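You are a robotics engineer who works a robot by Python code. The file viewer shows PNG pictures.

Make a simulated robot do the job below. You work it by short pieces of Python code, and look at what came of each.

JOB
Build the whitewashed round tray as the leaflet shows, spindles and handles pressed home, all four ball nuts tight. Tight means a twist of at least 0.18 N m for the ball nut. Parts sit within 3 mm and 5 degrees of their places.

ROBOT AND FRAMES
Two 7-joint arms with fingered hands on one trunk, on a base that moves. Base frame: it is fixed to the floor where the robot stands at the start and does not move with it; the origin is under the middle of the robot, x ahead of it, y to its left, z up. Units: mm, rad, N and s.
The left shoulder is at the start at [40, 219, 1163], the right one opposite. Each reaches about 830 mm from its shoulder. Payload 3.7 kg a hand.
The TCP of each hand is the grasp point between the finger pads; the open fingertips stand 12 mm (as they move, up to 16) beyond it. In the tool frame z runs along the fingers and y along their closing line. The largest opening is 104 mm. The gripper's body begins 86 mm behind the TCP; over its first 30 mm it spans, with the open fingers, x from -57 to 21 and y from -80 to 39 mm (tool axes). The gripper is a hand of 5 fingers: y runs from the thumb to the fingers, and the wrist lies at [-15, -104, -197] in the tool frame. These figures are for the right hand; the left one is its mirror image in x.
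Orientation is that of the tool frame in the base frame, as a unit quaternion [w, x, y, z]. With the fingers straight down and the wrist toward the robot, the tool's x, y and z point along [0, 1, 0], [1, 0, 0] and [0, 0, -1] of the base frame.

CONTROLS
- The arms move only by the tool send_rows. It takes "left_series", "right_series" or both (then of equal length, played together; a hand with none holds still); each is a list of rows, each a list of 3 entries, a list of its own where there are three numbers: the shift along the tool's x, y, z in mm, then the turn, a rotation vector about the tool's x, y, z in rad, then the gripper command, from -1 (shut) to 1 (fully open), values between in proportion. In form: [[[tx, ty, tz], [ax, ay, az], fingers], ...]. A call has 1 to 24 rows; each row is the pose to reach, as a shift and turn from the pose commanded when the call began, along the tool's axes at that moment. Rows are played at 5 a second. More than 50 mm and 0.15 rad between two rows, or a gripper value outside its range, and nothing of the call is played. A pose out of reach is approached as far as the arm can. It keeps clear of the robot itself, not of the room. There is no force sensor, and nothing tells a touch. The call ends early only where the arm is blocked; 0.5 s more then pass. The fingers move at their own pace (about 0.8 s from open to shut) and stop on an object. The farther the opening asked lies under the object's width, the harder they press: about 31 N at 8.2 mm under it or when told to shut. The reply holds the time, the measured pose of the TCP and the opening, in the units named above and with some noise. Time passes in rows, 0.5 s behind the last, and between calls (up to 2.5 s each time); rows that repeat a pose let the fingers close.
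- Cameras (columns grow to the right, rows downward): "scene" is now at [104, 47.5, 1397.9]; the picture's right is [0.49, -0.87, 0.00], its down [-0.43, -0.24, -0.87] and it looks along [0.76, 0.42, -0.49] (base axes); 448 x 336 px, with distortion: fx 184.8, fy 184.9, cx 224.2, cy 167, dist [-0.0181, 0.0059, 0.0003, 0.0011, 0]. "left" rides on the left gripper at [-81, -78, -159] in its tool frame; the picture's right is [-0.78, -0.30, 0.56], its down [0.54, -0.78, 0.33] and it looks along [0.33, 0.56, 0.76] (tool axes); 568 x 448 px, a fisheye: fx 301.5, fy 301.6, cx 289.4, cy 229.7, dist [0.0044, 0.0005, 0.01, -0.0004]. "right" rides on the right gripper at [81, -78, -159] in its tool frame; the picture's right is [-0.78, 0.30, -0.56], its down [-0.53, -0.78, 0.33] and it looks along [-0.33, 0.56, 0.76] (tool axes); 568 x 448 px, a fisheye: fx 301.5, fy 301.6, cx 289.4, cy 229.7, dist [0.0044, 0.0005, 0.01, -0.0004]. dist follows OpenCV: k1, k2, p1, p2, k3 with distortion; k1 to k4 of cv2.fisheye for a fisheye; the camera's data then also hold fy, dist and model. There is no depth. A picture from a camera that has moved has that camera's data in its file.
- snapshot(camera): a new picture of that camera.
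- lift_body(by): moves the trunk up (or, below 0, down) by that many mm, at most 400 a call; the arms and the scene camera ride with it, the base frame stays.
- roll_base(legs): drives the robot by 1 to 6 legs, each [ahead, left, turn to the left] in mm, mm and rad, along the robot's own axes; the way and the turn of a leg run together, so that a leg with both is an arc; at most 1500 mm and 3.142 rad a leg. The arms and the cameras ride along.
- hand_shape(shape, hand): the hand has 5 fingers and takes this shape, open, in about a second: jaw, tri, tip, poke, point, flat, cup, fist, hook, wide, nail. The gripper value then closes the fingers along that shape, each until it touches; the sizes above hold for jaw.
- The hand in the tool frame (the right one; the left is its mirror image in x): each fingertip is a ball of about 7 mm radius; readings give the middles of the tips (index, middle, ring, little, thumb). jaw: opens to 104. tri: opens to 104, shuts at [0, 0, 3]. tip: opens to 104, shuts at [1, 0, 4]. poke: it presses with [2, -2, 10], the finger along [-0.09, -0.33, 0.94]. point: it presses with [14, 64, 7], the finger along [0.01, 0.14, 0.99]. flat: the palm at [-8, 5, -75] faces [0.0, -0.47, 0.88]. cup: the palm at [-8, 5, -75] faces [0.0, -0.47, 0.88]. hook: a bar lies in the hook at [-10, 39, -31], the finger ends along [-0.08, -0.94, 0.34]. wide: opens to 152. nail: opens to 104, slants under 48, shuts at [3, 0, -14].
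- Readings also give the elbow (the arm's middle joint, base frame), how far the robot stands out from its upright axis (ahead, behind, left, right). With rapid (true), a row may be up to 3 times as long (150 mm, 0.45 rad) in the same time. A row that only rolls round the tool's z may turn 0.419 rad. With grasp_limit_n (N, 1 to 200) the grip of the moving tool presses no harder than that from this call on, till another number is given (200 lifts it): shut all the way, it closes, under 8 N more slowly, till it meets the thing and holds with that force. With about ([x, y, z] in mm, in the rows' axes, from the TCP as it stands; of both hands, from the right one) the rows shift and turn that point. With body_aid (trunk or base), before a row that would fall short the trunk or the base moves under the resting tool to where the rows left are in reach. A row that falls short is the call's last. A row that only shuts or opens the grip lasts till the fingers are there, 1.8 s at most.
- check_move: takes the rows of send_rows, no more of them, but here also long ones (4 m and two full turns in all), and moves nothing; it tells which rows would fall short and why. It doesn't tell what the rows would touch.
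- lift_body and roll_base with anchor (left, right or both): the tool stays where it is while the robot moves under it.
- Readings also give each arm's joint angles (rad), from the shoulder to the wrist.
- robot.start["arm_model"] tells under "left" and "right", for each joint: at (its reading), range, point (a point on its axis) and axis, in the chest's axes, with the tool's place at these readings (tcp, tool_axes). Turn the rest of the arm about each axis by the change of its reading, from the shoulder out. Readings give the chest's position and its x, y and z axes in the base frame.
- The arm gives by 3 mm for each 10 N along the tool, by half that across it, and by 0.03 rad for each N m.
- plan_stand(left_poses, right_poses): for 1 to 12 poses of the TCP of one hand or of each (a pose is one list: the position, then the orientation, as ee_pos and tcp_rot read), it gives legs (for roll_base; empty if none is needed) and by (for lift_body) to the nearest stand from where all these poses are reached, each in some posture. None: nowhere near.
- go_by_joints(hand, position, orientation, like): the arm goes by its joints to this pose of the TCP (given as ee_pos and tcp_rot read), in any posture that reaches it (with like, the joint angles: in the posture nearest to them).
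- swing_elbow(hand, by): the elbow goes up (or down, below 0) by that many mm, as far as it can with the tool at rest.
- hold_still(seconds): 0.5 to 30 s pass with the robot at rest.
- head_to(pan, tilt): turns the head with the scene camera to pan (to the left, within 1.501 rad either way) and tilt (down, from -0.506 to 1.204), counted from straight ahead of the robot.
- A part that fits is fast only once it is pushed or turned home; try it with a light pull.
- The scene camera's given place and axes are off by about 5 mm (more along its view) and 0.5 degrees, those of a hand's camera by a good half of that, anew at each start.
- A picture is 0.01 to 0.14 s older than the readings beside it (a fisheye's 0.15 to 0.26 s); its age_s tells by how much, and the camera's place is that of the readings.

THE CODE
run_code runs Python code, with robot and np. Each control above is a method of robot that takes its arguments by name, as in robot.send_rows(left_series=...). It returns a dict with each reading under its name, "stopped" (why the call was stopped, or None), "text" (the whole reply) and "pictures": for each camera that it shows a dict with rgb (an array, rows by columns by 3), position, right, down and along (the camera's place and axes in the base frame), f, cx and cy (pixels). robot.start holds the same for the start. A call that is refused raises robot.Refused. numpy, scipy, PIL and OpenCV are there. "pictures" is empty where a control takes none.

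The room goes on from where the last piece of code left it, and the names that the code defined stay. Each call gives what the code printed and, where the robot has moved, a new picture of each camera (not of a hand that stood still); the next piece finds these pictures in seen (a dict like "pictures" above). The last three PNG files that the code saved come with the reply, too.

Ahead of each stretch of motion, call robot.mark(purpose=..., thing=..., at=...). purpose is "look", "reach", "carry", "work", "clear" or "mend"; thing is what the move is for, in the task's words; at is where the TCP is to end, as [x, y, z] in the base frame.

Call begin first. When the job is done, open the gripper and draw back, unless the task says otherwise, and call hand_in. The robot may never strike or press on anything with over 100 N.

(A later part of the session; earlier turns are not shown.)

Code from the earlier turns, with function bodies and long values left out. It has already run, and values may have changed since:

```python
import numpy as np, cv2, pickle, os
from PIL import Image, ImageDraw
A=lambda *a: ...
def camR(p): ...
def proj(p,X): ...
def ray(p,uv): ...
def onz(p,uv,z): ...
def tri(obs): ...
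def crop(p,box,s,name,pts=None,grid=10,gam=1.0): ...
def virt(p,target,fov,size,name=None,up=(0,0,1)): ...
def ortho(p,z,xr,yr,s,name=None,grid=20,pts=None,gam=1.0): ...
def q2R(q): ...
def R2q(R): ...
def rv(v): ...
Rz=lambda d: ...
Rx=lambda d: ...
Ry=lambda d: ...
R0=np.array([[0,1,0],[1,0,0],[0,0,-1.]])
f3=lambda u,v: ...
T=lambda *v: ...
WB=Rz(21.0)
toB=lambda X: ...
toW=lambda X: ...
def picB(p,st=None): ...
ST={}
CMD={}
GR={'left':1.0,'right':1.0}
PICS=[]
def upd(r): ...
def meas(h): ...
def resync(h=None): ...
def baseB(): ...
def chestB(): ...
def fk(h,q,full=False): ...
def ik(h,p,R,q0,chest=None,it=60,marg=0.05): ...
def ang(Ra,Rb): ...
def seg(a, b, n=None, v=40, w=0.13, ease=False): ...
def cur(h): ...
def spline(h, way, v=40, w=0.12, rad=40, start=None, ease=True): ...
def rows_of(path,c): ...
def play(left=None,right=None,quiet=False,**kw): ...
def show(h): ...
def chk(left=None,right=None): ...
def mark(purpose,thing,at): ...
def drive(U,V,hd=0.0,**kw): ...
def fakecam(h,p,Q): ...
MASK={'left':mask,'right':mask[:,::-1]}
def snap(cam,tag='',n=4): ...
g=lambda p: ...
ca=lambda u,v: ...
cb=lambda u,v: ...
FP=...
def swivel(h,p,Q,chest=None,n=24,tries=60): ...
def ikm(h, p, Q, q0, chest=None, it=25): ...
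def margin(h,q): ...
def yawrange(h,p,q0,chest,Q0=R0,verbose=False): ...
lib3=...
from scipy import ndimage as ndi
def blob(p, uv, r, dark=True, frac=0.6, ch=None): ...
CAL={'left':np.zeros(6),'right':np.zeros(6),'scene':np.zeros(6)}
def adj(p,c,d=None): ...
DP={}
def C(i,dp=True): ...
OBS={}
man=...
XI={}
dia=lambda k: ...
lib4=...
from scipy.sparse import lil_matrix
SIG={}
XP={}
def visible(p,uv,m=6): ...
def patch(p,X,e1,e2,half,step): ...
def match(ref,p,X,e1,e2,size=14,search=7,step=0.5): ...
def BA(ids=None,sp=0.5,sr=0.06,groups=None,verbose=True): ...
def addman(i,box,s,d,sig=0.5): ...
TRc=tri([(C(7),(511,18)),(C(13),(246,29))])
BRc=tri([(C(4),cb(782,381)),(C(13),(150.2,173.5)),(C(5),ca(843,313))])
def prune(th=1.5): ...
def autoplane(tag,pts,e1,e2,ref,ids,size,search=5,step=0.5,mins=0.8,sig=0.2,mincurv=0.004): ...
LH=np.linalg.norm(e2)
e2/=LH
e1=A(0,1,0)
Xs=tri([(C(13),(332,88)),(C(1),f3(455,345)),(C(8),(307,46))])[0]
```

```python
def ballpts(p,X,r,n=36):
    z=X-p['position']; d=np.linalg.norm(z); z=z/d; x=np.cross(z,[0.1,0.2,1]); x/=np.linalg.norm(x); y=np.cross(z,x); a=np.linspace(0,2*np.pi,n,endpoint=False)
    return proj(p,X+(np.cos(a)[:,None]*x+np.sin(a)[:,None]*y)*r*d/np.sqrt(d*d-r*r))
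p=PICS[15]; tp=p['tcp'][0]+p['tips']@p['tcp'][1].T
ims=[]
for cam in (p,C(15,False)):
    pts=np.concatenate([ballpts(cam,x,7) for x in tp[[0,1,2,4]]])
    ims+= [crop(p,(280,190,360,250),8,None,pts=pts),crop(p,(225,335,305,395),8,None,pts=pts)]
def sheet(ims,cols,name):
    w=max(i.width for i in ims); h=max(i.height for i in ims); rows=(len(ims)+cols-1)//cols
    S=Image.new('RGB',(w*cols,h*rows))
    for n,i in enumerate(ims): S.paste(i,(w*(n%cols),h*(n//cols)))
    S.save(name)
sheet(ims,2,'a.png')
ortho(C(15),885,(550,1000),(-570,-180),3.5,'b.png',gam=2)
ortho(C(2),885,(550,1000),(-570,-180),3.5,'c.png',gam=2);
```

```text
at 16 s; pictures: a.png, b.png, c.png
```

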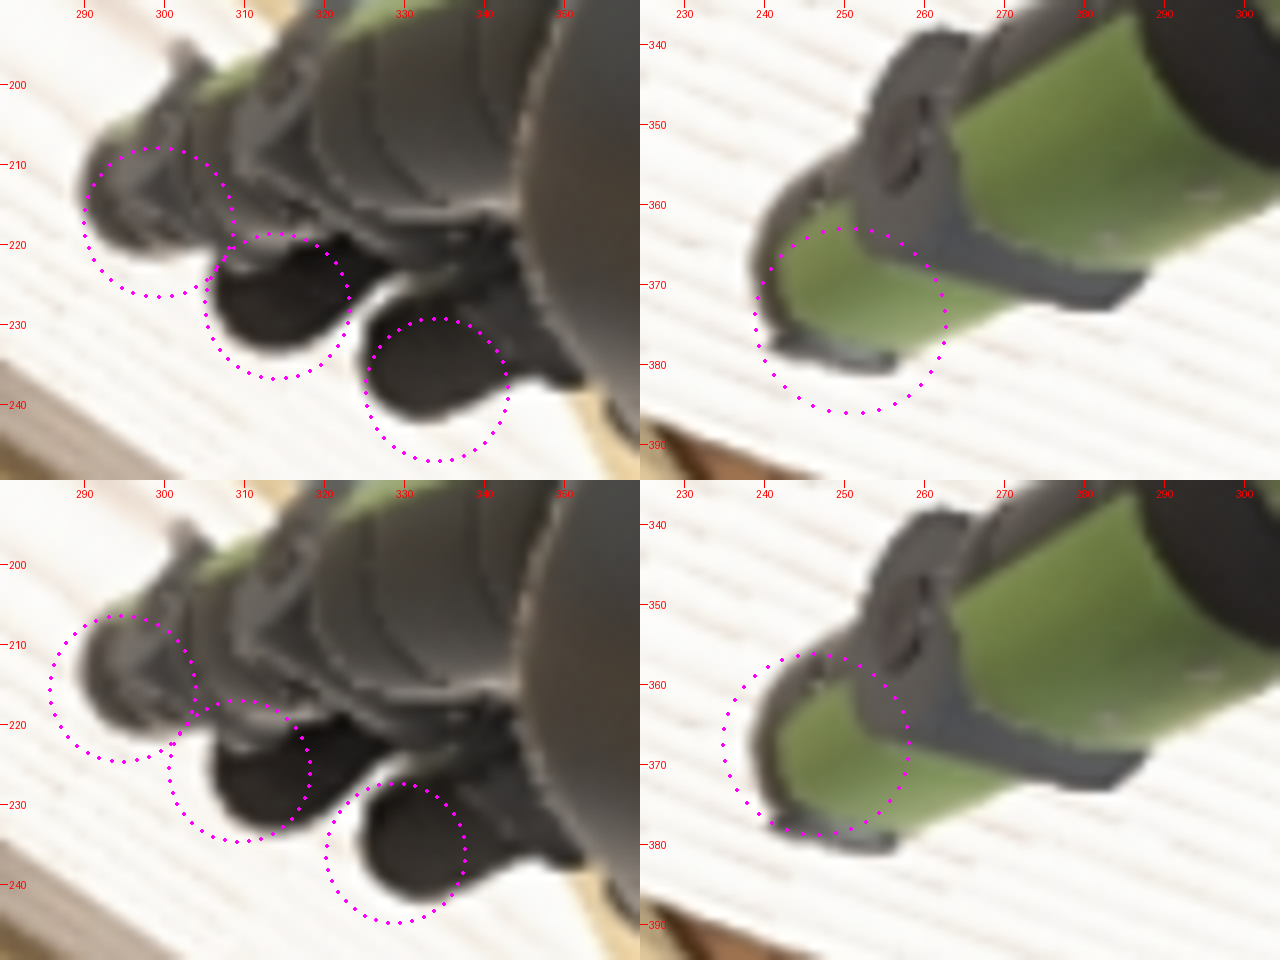

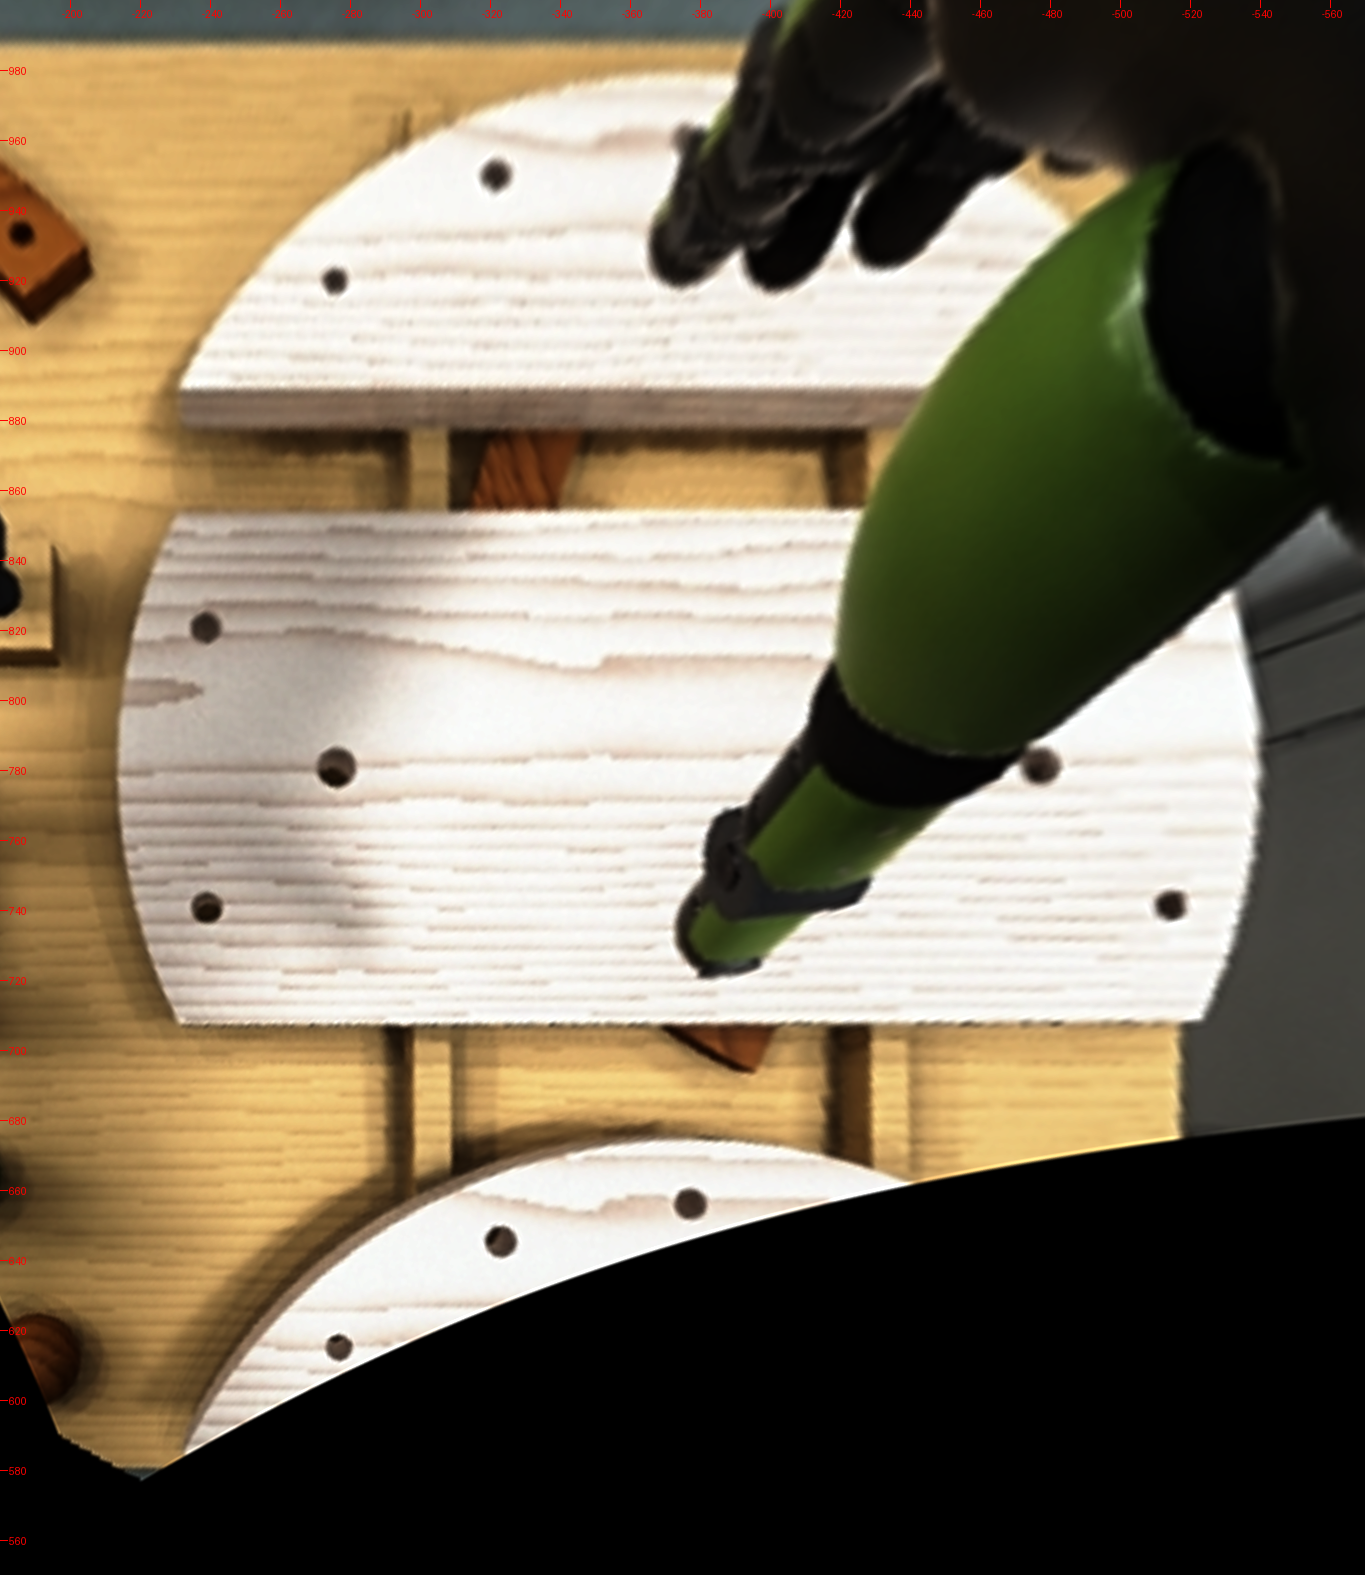

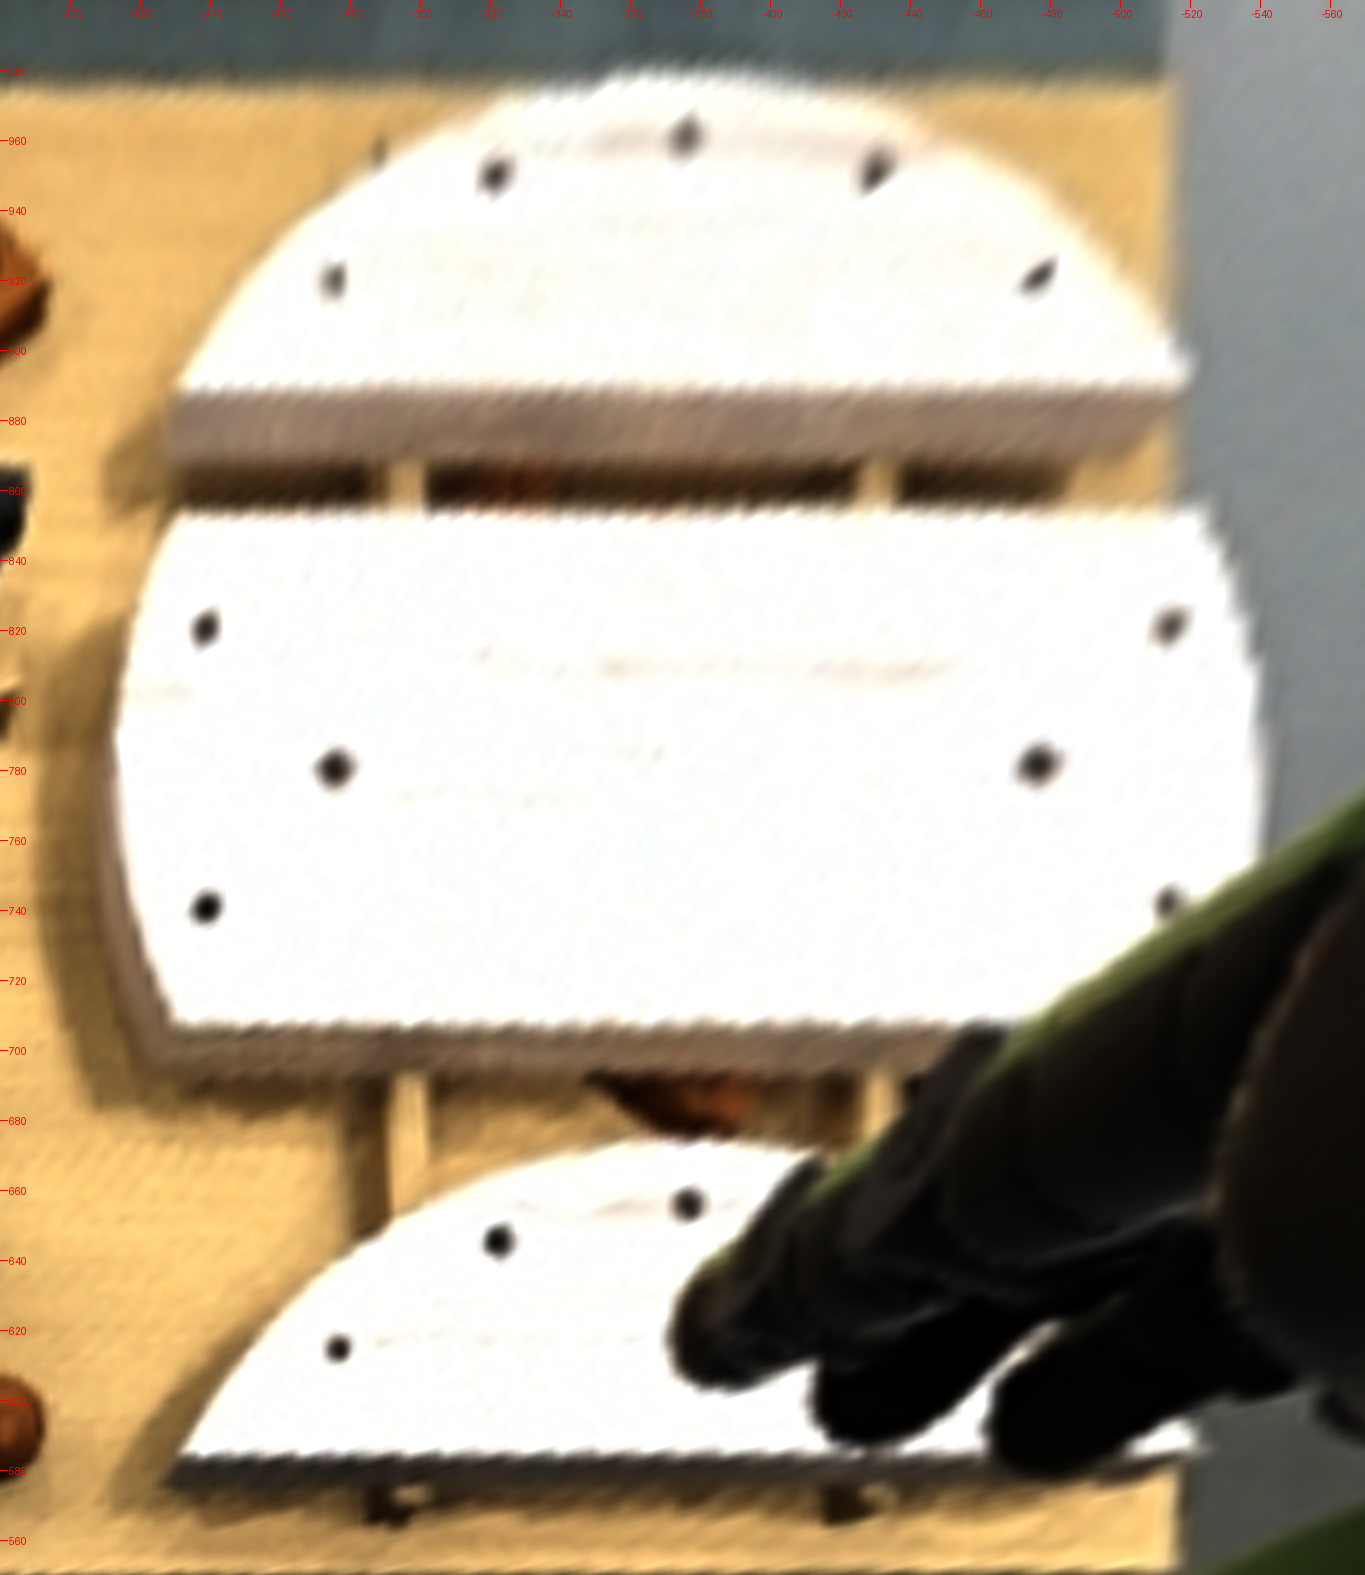

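```python
p=PICS[12]; tp=p['tcp'][0]+p['tips']@p['tcp'][1].T
ims=[]
for cam in (C(12,False),p):
    pts=np.concatenate([ballpts(cam,x,7) for x in tp[[0,1,2,4]]])
    ims+= [crop(p,(220,190,300,250),8,None,pts=pts),crop(p,(275,340,355,400),8,None,pts=pts)]
sheet(ims,2,'a.png')
def gbj(h,p,Q,like):
    r=upd(robot.go_by_joints(hand=h,position=[float(x) for x in toW(p)],orientation=[float(x) for x in R2q(WB@Q)],like=[float(x) for x in like]))
    CMD[h]=(A(p),Q); show(h); print(r['stopped'],[l for l in r['text'].split('\n') if ': [' not in l]); return r
def shape(h,s):
    r=upd(robot.hand_shape(shape=s,hand=h)); GR[h]=1.0; print(h,s,ST[h+'_opening'],ST[h+'_fingertips']); return r
q,ep,er=ikm('right',A(781,-374,975),R0,A(1.11,1.25,-1.23,1.2,1.53,-0.78,-0.1)); print(q,ep,er)
mark('reach','middle board',(781,-374,975))
gbj('right',A(781,-374,975),R0,q)
shape('right','wide'); show('right')
p=snap('right','wide hover'); print(p['id'])
crop(p,(0,0,568,448),3,'b.png',grid=20);
```

```text
[ 1.23  1.31 -1.08  1.28  1.48 -1.05 -0.07] 0.02087558892362481 0.0027898112922149806
right t=21.8 at [ 779.8  -373.89  975.3 ] err [-1.2   0.11  0.3 ] rot [-0.1   0.35 -0.06] open 103.5 q [ 1.23  1.31 -1.08  1.28  1.48 -1.06 -0.07]
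None ['clock: 21.8', 'left_opening: 103.7', 'left_shape: jaw', 'right_opening: 103.5', 'right_shape: jaw']
right wide 147.5 [[6.2, 82.0, -13.9], [-10.0, 82.3, -11.7], [-27.9, 81.1, -14.6], [-44.2, 72.1, -31.2], [0.5, -83.3, -13.4]]
right t=22.7 at [ 780.16 -373.81  975.4 ] err [-0.84  0.19  0.4 ] rot [-0.1   0.35 -0.06] open 147.5 q [ 1.23  1.31 -1.08  1.28  1.48 -1.06 -0.07]
17
at 23 s; pictures: scene, right, a.png, b.png
```

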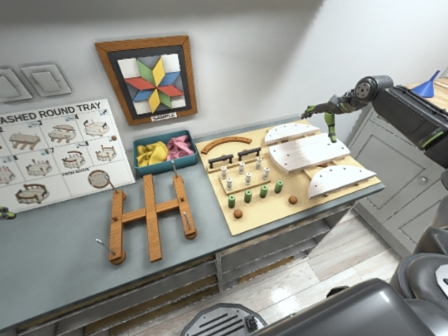

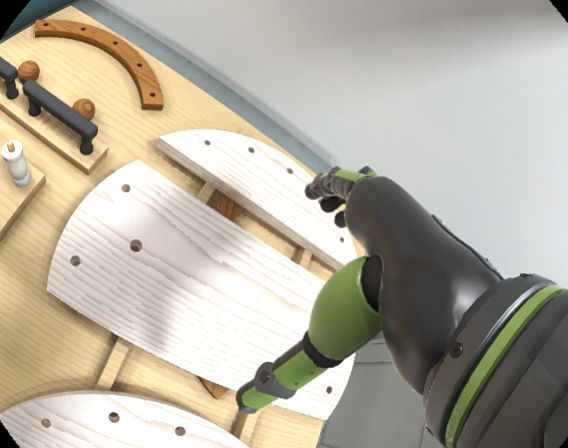

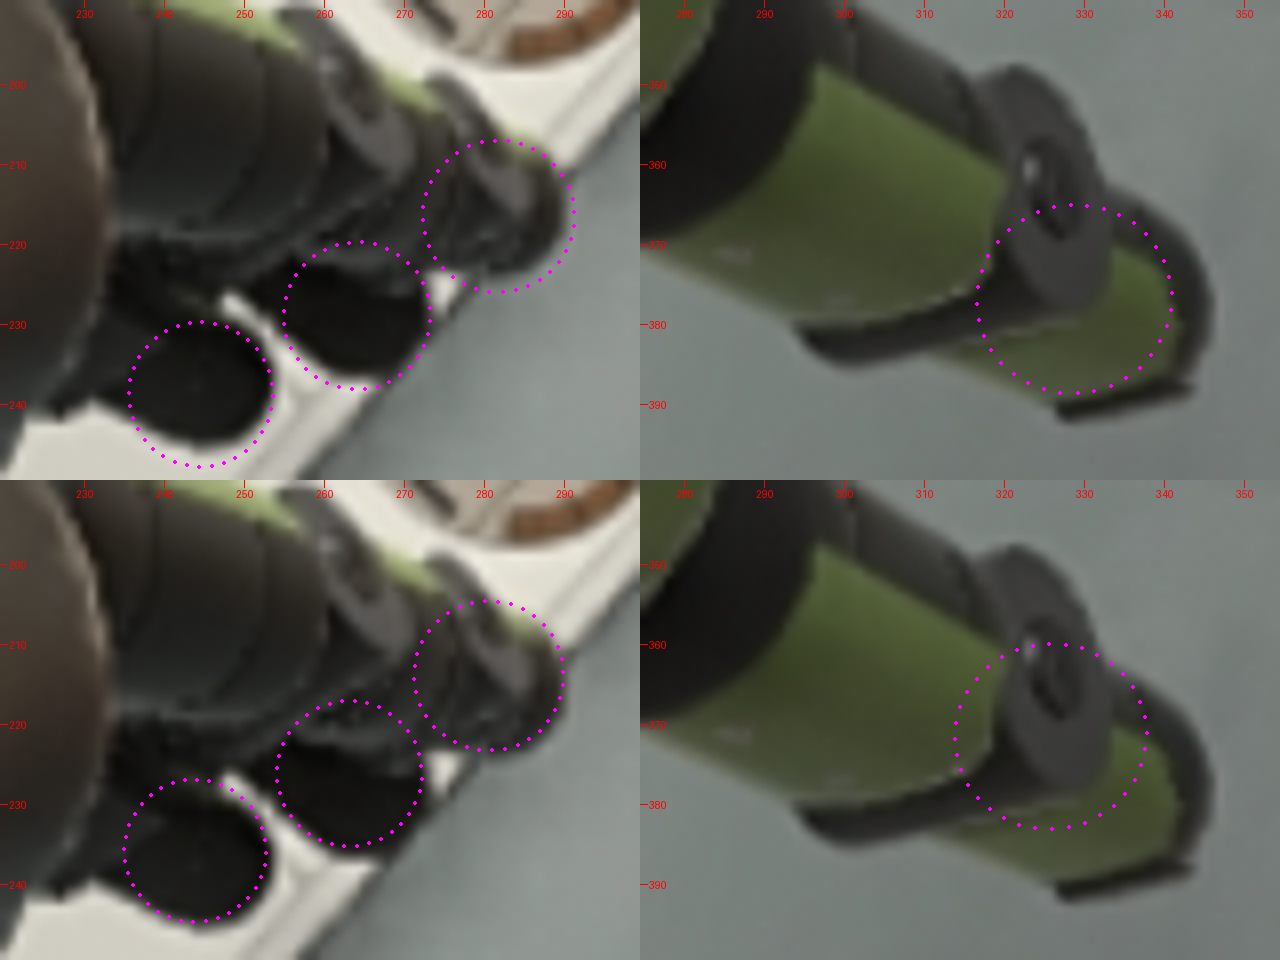

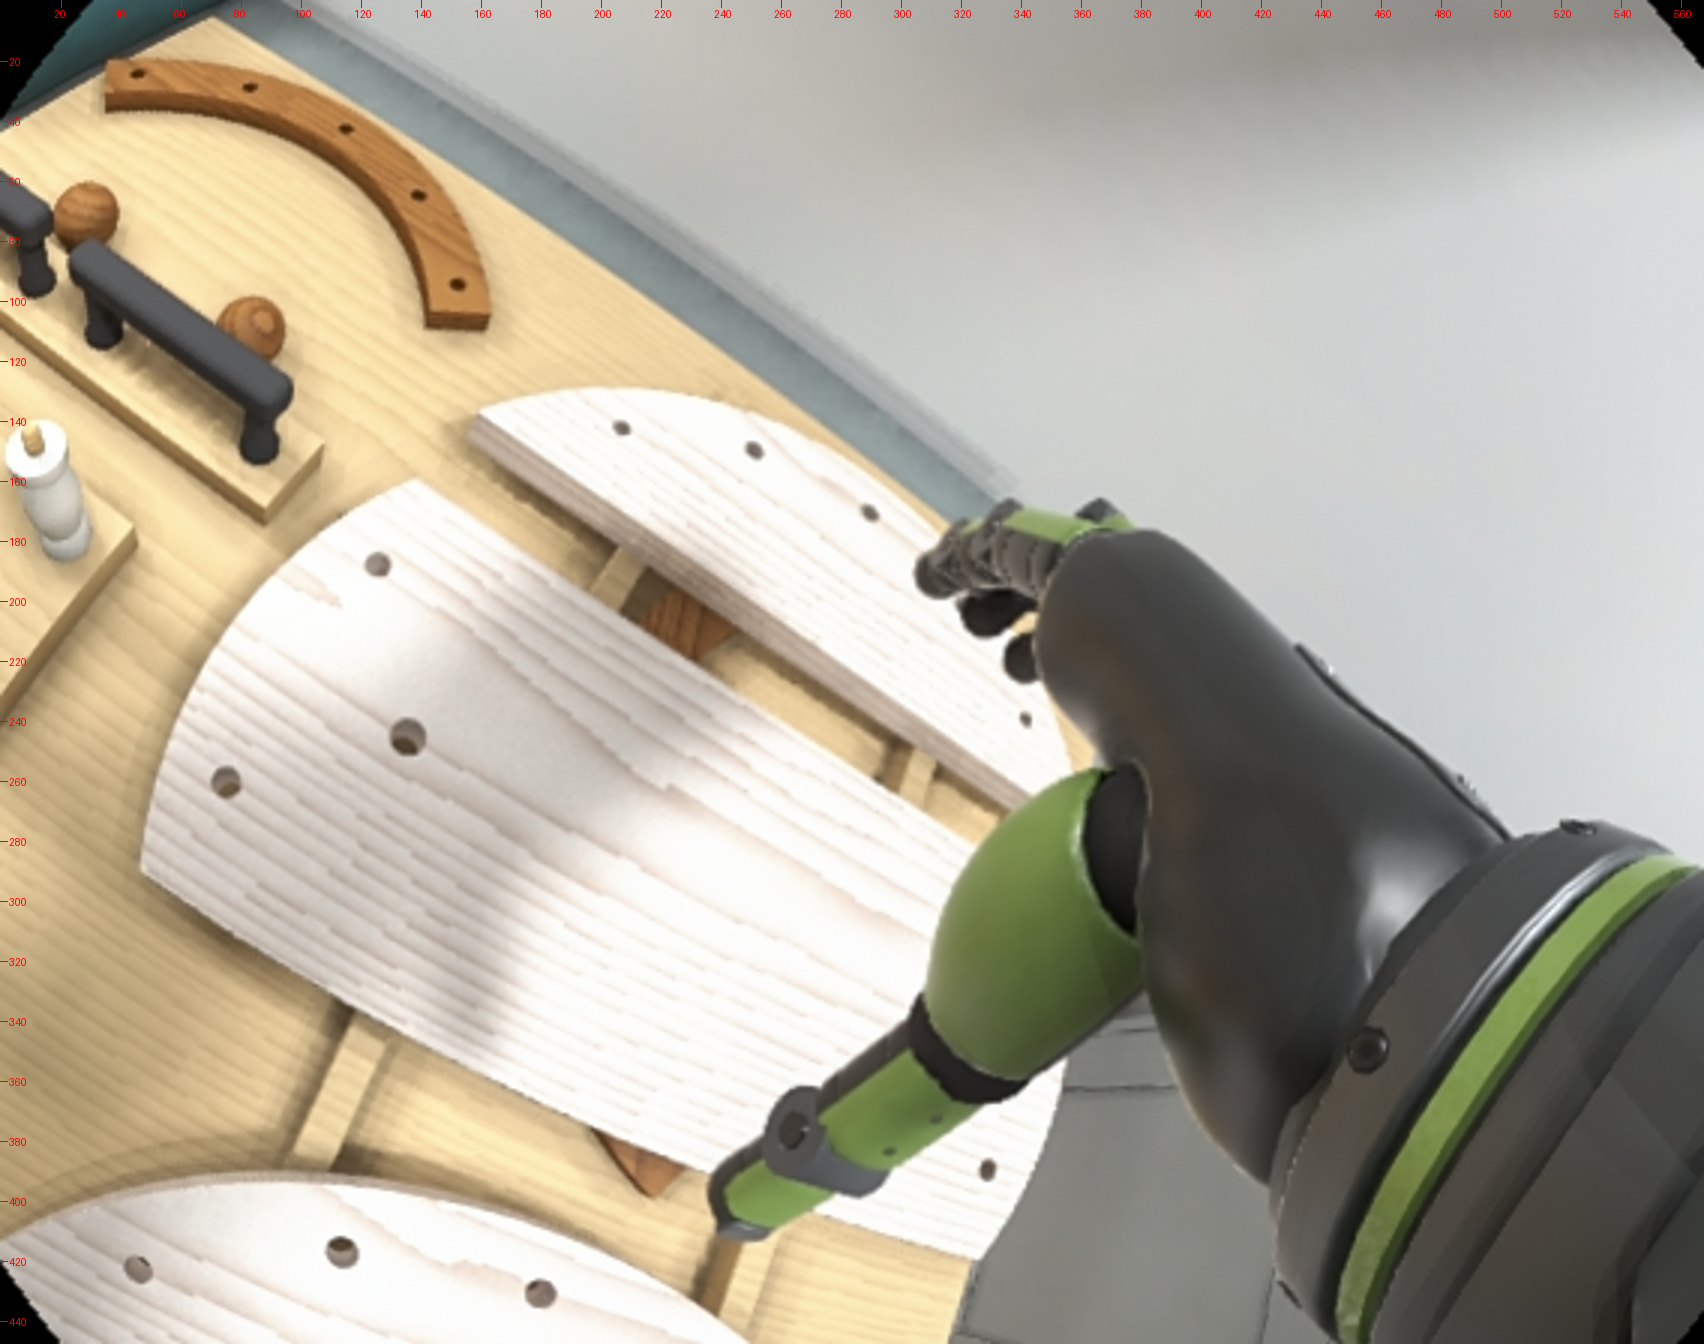

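```python
DIA={'mL':11,'mR':11}
def autoholes(i,keys,tol=3.0,sig=0.2):
    p=C(i); out=[]
    for k in keys:
        if k not in XP: continue
        uv=proj(p,XP[k])
        if not visible(p,uv,8): continue
        d=XP[k]-p['position']; n=np.linalg.norm(d); r=DIA.get(k,8)/2*301/n*np.sqrt(abs(d[2])/n)
        b=blob(p,uv,r,frac=0.5 if k[0] in 'ga' else 0.65)
        if b is not None and np.linalg.norm(b[:2]-uv)<tol and 0.6<b[2]/r<1.5: OBS[(k,i)]=b[:2]; SIG[(k,i)]=sig; out.append((k,(b[:2]-uv).round(1).tolist(),round(b[2]/r,2)))
    print(i,out)
XP['f4']=A(950,-430,885);XP['f5']=A(920,-476,885)
autoholes(17,['a1','a2','a3','a4','a5','f1','f2','f3','mL','mLf','mLn','mRn','n1','n2','n3'])
addman(17,(0,0),3,{'f5':(1025,719)},0.3)
BA(verbose=False); print(CAL,DP[17])
def toolcam(i):
    p=C(i,False); t,Q=p['tcp']; q=dict(p); q['position']=Q.T@(p['position']-t)
    for k in ('right','down','along'): q[k]=Q.T@p[k]
    return q
def onplane(p,uv,n,d): r=ray(p,uv); n=A(n); return p['position']+r*(d-n@p['position'])/(r@n)
tc=toolcam(17); print(tc['position'])
for nm,u,x in [('tip',(742,1200),0.5),('IP',(793,1130),9),('IP far',(830,1140),0),('MCP',(965,1055),0),('base',(1110,850),0),('itip',(935,574),6),('iDIP',(965,548),6),('iPIP',(1005,540),6)]: print(nm,onplane(tc,f3(*u),(1,0,0),x))
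# view of the tool's x=0 plane
def planeview(p,o,e1,e2,r1,r2,s,name=None,pts=None,grid=10,gam=1.0):
    W=int((r1[1]-r1[0])*s);H=int((r2[1]-r2[0])*s); u,v=np.meshgrid(np.arange(W),np.arange(H))
    X=A(o)+(r1[0]+u/s)[...,None]*A(e1)+(r2[0]+v/s)[...,None]*A(e2); m=proj(p,X.reshape(-1,3)).reshape(H,W,2).astype(np.float32)
    a=cv2.remap(p['rgb'],m[...,0],m[...,1],cv2.INTER_CUBIC)
    if gam!=1: a=(255*(a/255.)**gam).astype(np.uint8)
    im=Image.fromarray(a); d=ImageDraw.Draw(im)
    for x in range(int(r1[0]//grid+1)*grid,int(r1[1]),grid): uu=(x-r1[0])*s; d.line([uu,0,uu,7],fill=(255,0,0)); d.text((uu-6,8),str(x),fill=(255,0,0))
    for y in range(int(r2[0]//grid+1)*grid,int(r2[1]),grid): vv=(y-r2[0])*s; d.line([0,vv,7,vv],fill=(255,0,0)); d.text((9,vv-5),str(y),fill=(255,0,0))
    if pts is not None:
        for q in np.atleast_2d(pts): uu=(q[0]-r1[0])*s; vv=(q[1]-r2[0])*s; d.ellipse([uu-2,vv-2,uu+2,vv+2],fill=(255,0,255))
    if name: im.save(name)
    return im
planeview(tc,(3,0,0),(0,1,0),(0,0,1),(-110,110),(-130,20),6,'a.png',pts=PICS[17]['tips'][:,1:],gam=0.7)
crop(snap('scene'),(290,80,400,180),10,'b.png');
```

```text
17 [('a1', [0.4, 0.5], np.float64(1.07)), ('a2', [0.4, 0.6], np.float64(0.98)), ('a3', [0.4, 0.5], np.float64(0.95)), ('a4', [0.4, 0.5], np.float64(0.92)), ('a5', [0.6, 0.6], np.float64(0.89)), ('f1', [0.6, 0.5], np.float64(0.91)), ('f2', [0.8, 0.5], np.float64(1.08)), ('f3', [0.9, 0.4], np.float64(1.13)), ('mL', [1.3, 0.7], np.float64(1.05)), ('mLf', [1.1, 0.6], np.float64(1.13)), ('mLn', [1.4, 0.7], np.float64(1.22)), ('mRn', [0.8, -0.2], np.float64(1.1)), ('n1', [1.2, -0.1], np.float64(1.17)), ('n2', [1.7, 0.2], np.float64(1.2)), ('n3', [1.4, -0.0], np.float64(1.23))]
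{'left': array([-1.05, -1.05,  3.34,  0.3 , -0.  ,  0.19]), 'right': array([ 3.26,  2.49, -6.02,  0.24,  0.06, -0.03]), 'scene': array([-2.01, -0.68,  0.28,  0.1 , -0.3 ,  0.04])} [-0.12  0.5   0.23  0.03  0.01 -0.03]
[  79.81  -80.68 -164.34]
tip [  0.5  -77.45 -11.34]
IP [  9.   -64.52 -35.93]
IP far [  0.   -63.36 -32.62]
MCP [  0.   -48.34 -60.99]
base [  0.   -18.58 -81.67]
itip [ 6.   77.17 -8.32]
iDIP [  6.    79.61 -19.7 ]
iPIP [  6.    70.53 -37.67]
at 23 s; pictures: a.png, b.png
```

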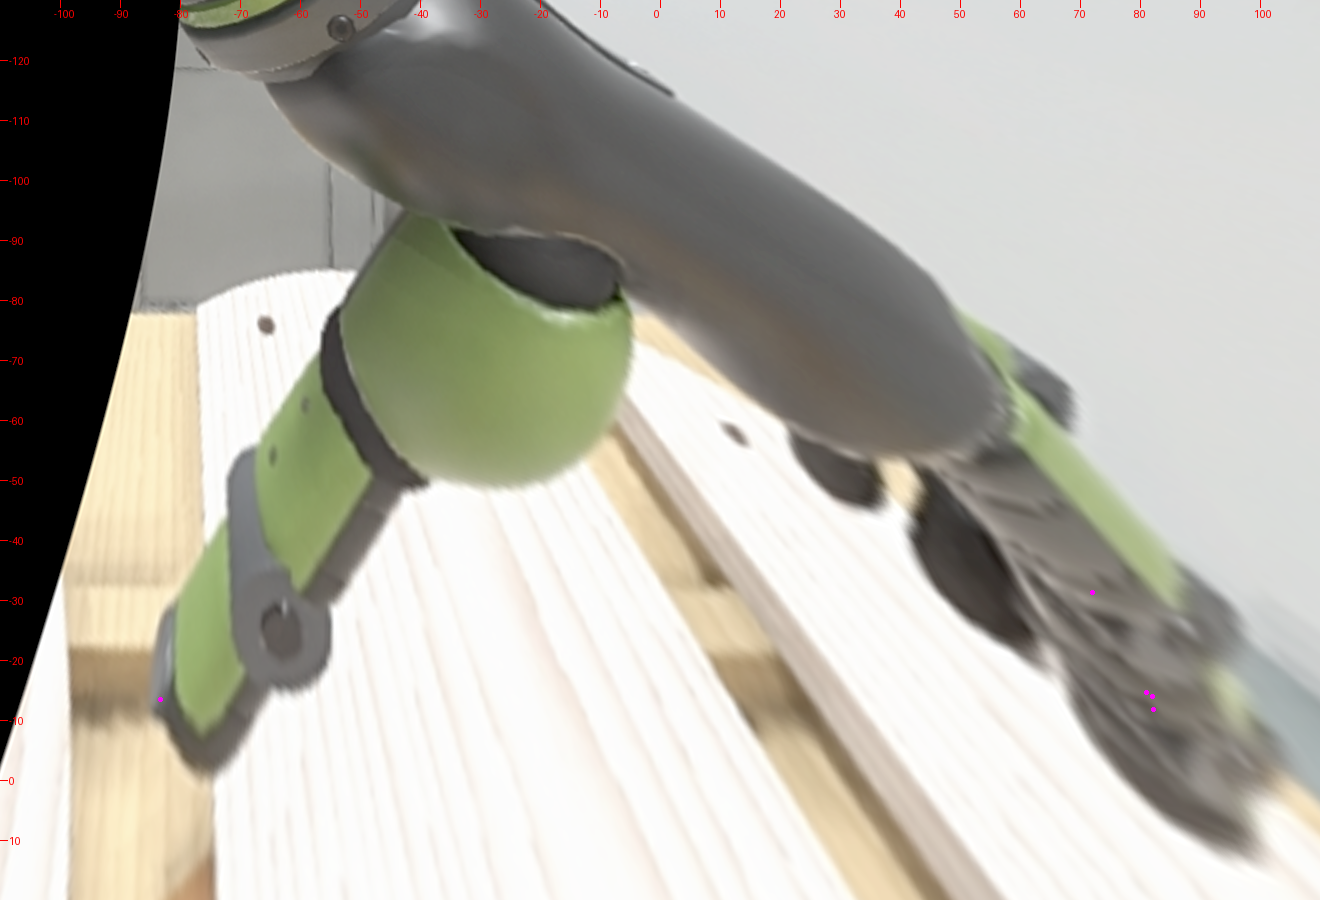

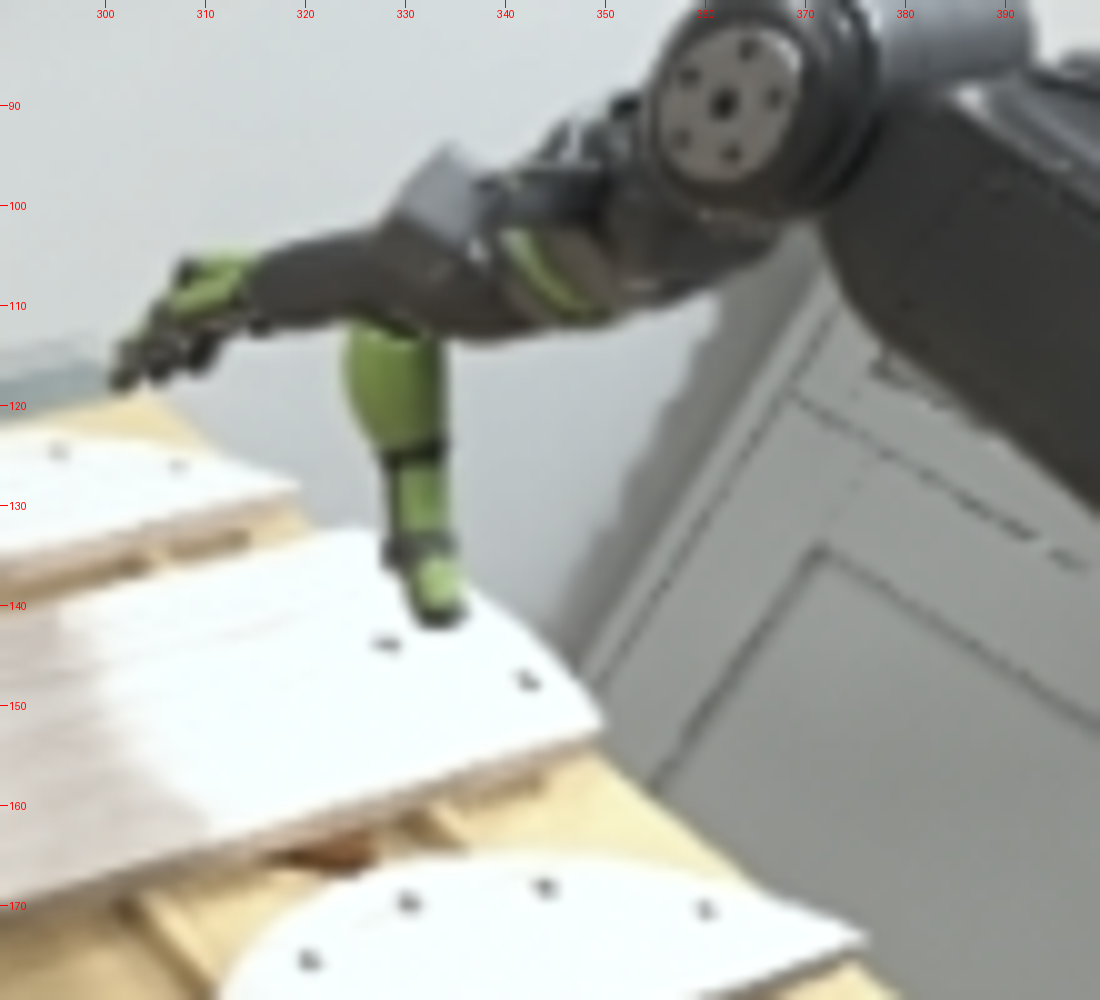

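```python
p=snap('right','wide hover2'); i=p['id']; print(i)
ims=[]
for j in (17,i):
    p=PICS[j]; tp=p['tcp'][0]+p['tips']@p['tcp'][1].T
    pts=np.concatenate([ballpts(C(j,False),x,7) for x in tp[[0,1,2,4]]])
    ims+= [crop(p,(290,165,370,235),8,None,pts=pts,gam=.7),crop(p,(215,355,295,425),8,None,pts=pts,gam=.7)]
sheet(ims,2,'a.png')
```

```text
19
at 23 s; pictures: a.png
```

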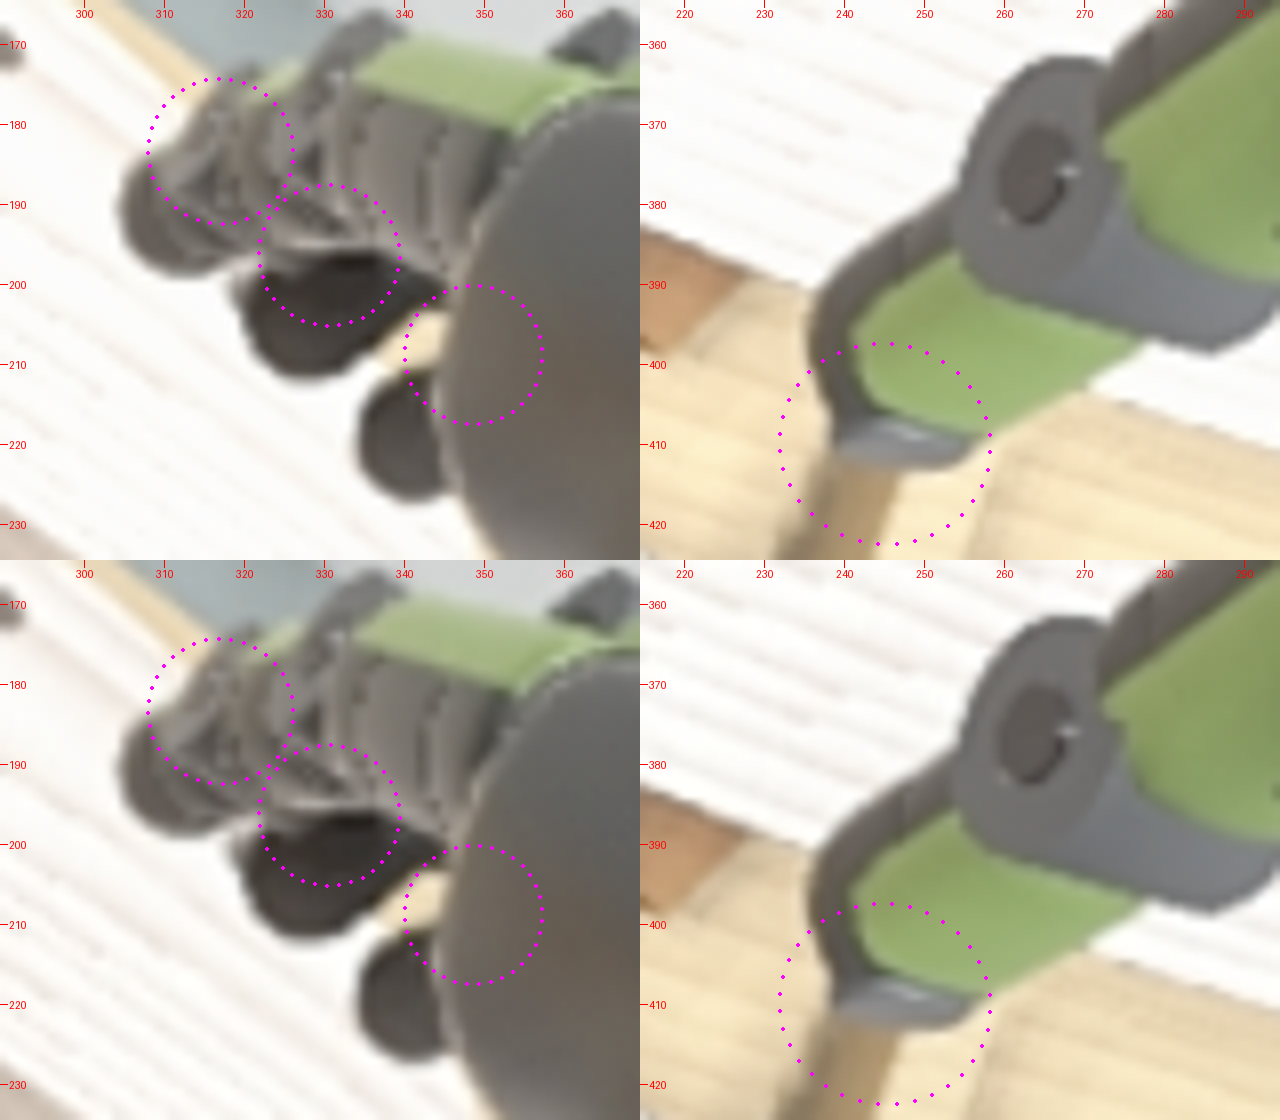

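```python
_play=play
def play(left=None,right=None,quiet=False,**kw):
    r=_play(left=left,right=right,quiet=quiet,**kw)
    ex=[l for l in r['text'].split('\n') if 'out of reach' in l or 'short' in l or 'blocked' in l]
    if ex:
        print(ex)
        for k,v in (('left',left),('right',right)):
            if v and np.linalg.norm(meas(k)[0]-CMD[k][0])>8: resync(k)
        raise RuntimeError('short')
    return r
def rest(s=0.5): return upd(robot.hold_still(seconds=s))
def look(cam='right',tag='',wait=0.5):
    if wait: rest(wait)
    p=snap(cam,tag); print('pic',p['id'],cam,tag); return p['id']
def tipsB(h): t,Q=meas(h); return t+np.array(ST[h+'_fingertips'])@Q.T
mark('reach','middle board',(781.5,-374,866))
play(right=spline('right',[((782,-374,886),R0)],v=30))
i=look(); show('right'); print(tipsB('right'))
autoholes(i,['a3','a4','a5','f1','f2','f3','f4','mL','mLf','mLn','mRn','n1','n2','n3'])
p=PICS[i]; tp=tipsB('right'); pts=np.concatenate([ballpts(C(i,False),x,7) for x in tp[[0,1,2,4]]])
sheet([crop(p,(290,160,370,235),8,None,pts=pts,gam=.7),crop(p,(205,360,285,435),8,None,pts=pts,gam=.7)],2,'a.png')
crop(p,(0,0,568,448),3,'b.png',grid=20);
```

```text
right t=24.0 at [ 780.5  -373.19  886.  ] err [-1.5   0.81  0.  ] rot [-0.1   0.35 -0.06] open 151.9 q [ 1.04  1.28 -1.12  1.24  1.51 -0.83 -0.09]
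pic 20 right 
right t=24.5 at [ 780.37 -373.25  886.4 ] err [-1.63  0.75  0.4 ] rot [-0.1   0.35 -0.06] open 151.9 q [ 1.04  1.28 -1.12  1.24  1.51 -0.83 -0.09]
[[ 861.77 -366.52  901.49]
 [ 863.63 -384.32  898.21]
 [ 863.54 -401.61  903.34]
 [ 859.05 -419.27  923.4 ]
 [ 696.56 -373.43  901.51]]
20 [('a4', [0.8, 0.3], np.float64(0.95)), ('a5', [0.9, 0.4], np.float64(0.92)), ('f1', [1.1, 0.7], np.float64(0.95)), ('f2', [1.0, 0.6], np.float64(1.1)), ('f3', [0.9, 0.7], np.float64(1.15)), ('mL', [1.6, 1.1], np.float64(1.05)), ('mLf', [1.1, 0.9], np.float64(1.15)), ('mLn', [1.3, 1.3], np.float64(1.22))]
at 25 s; pictures: scene, right, a.png, b.png
```

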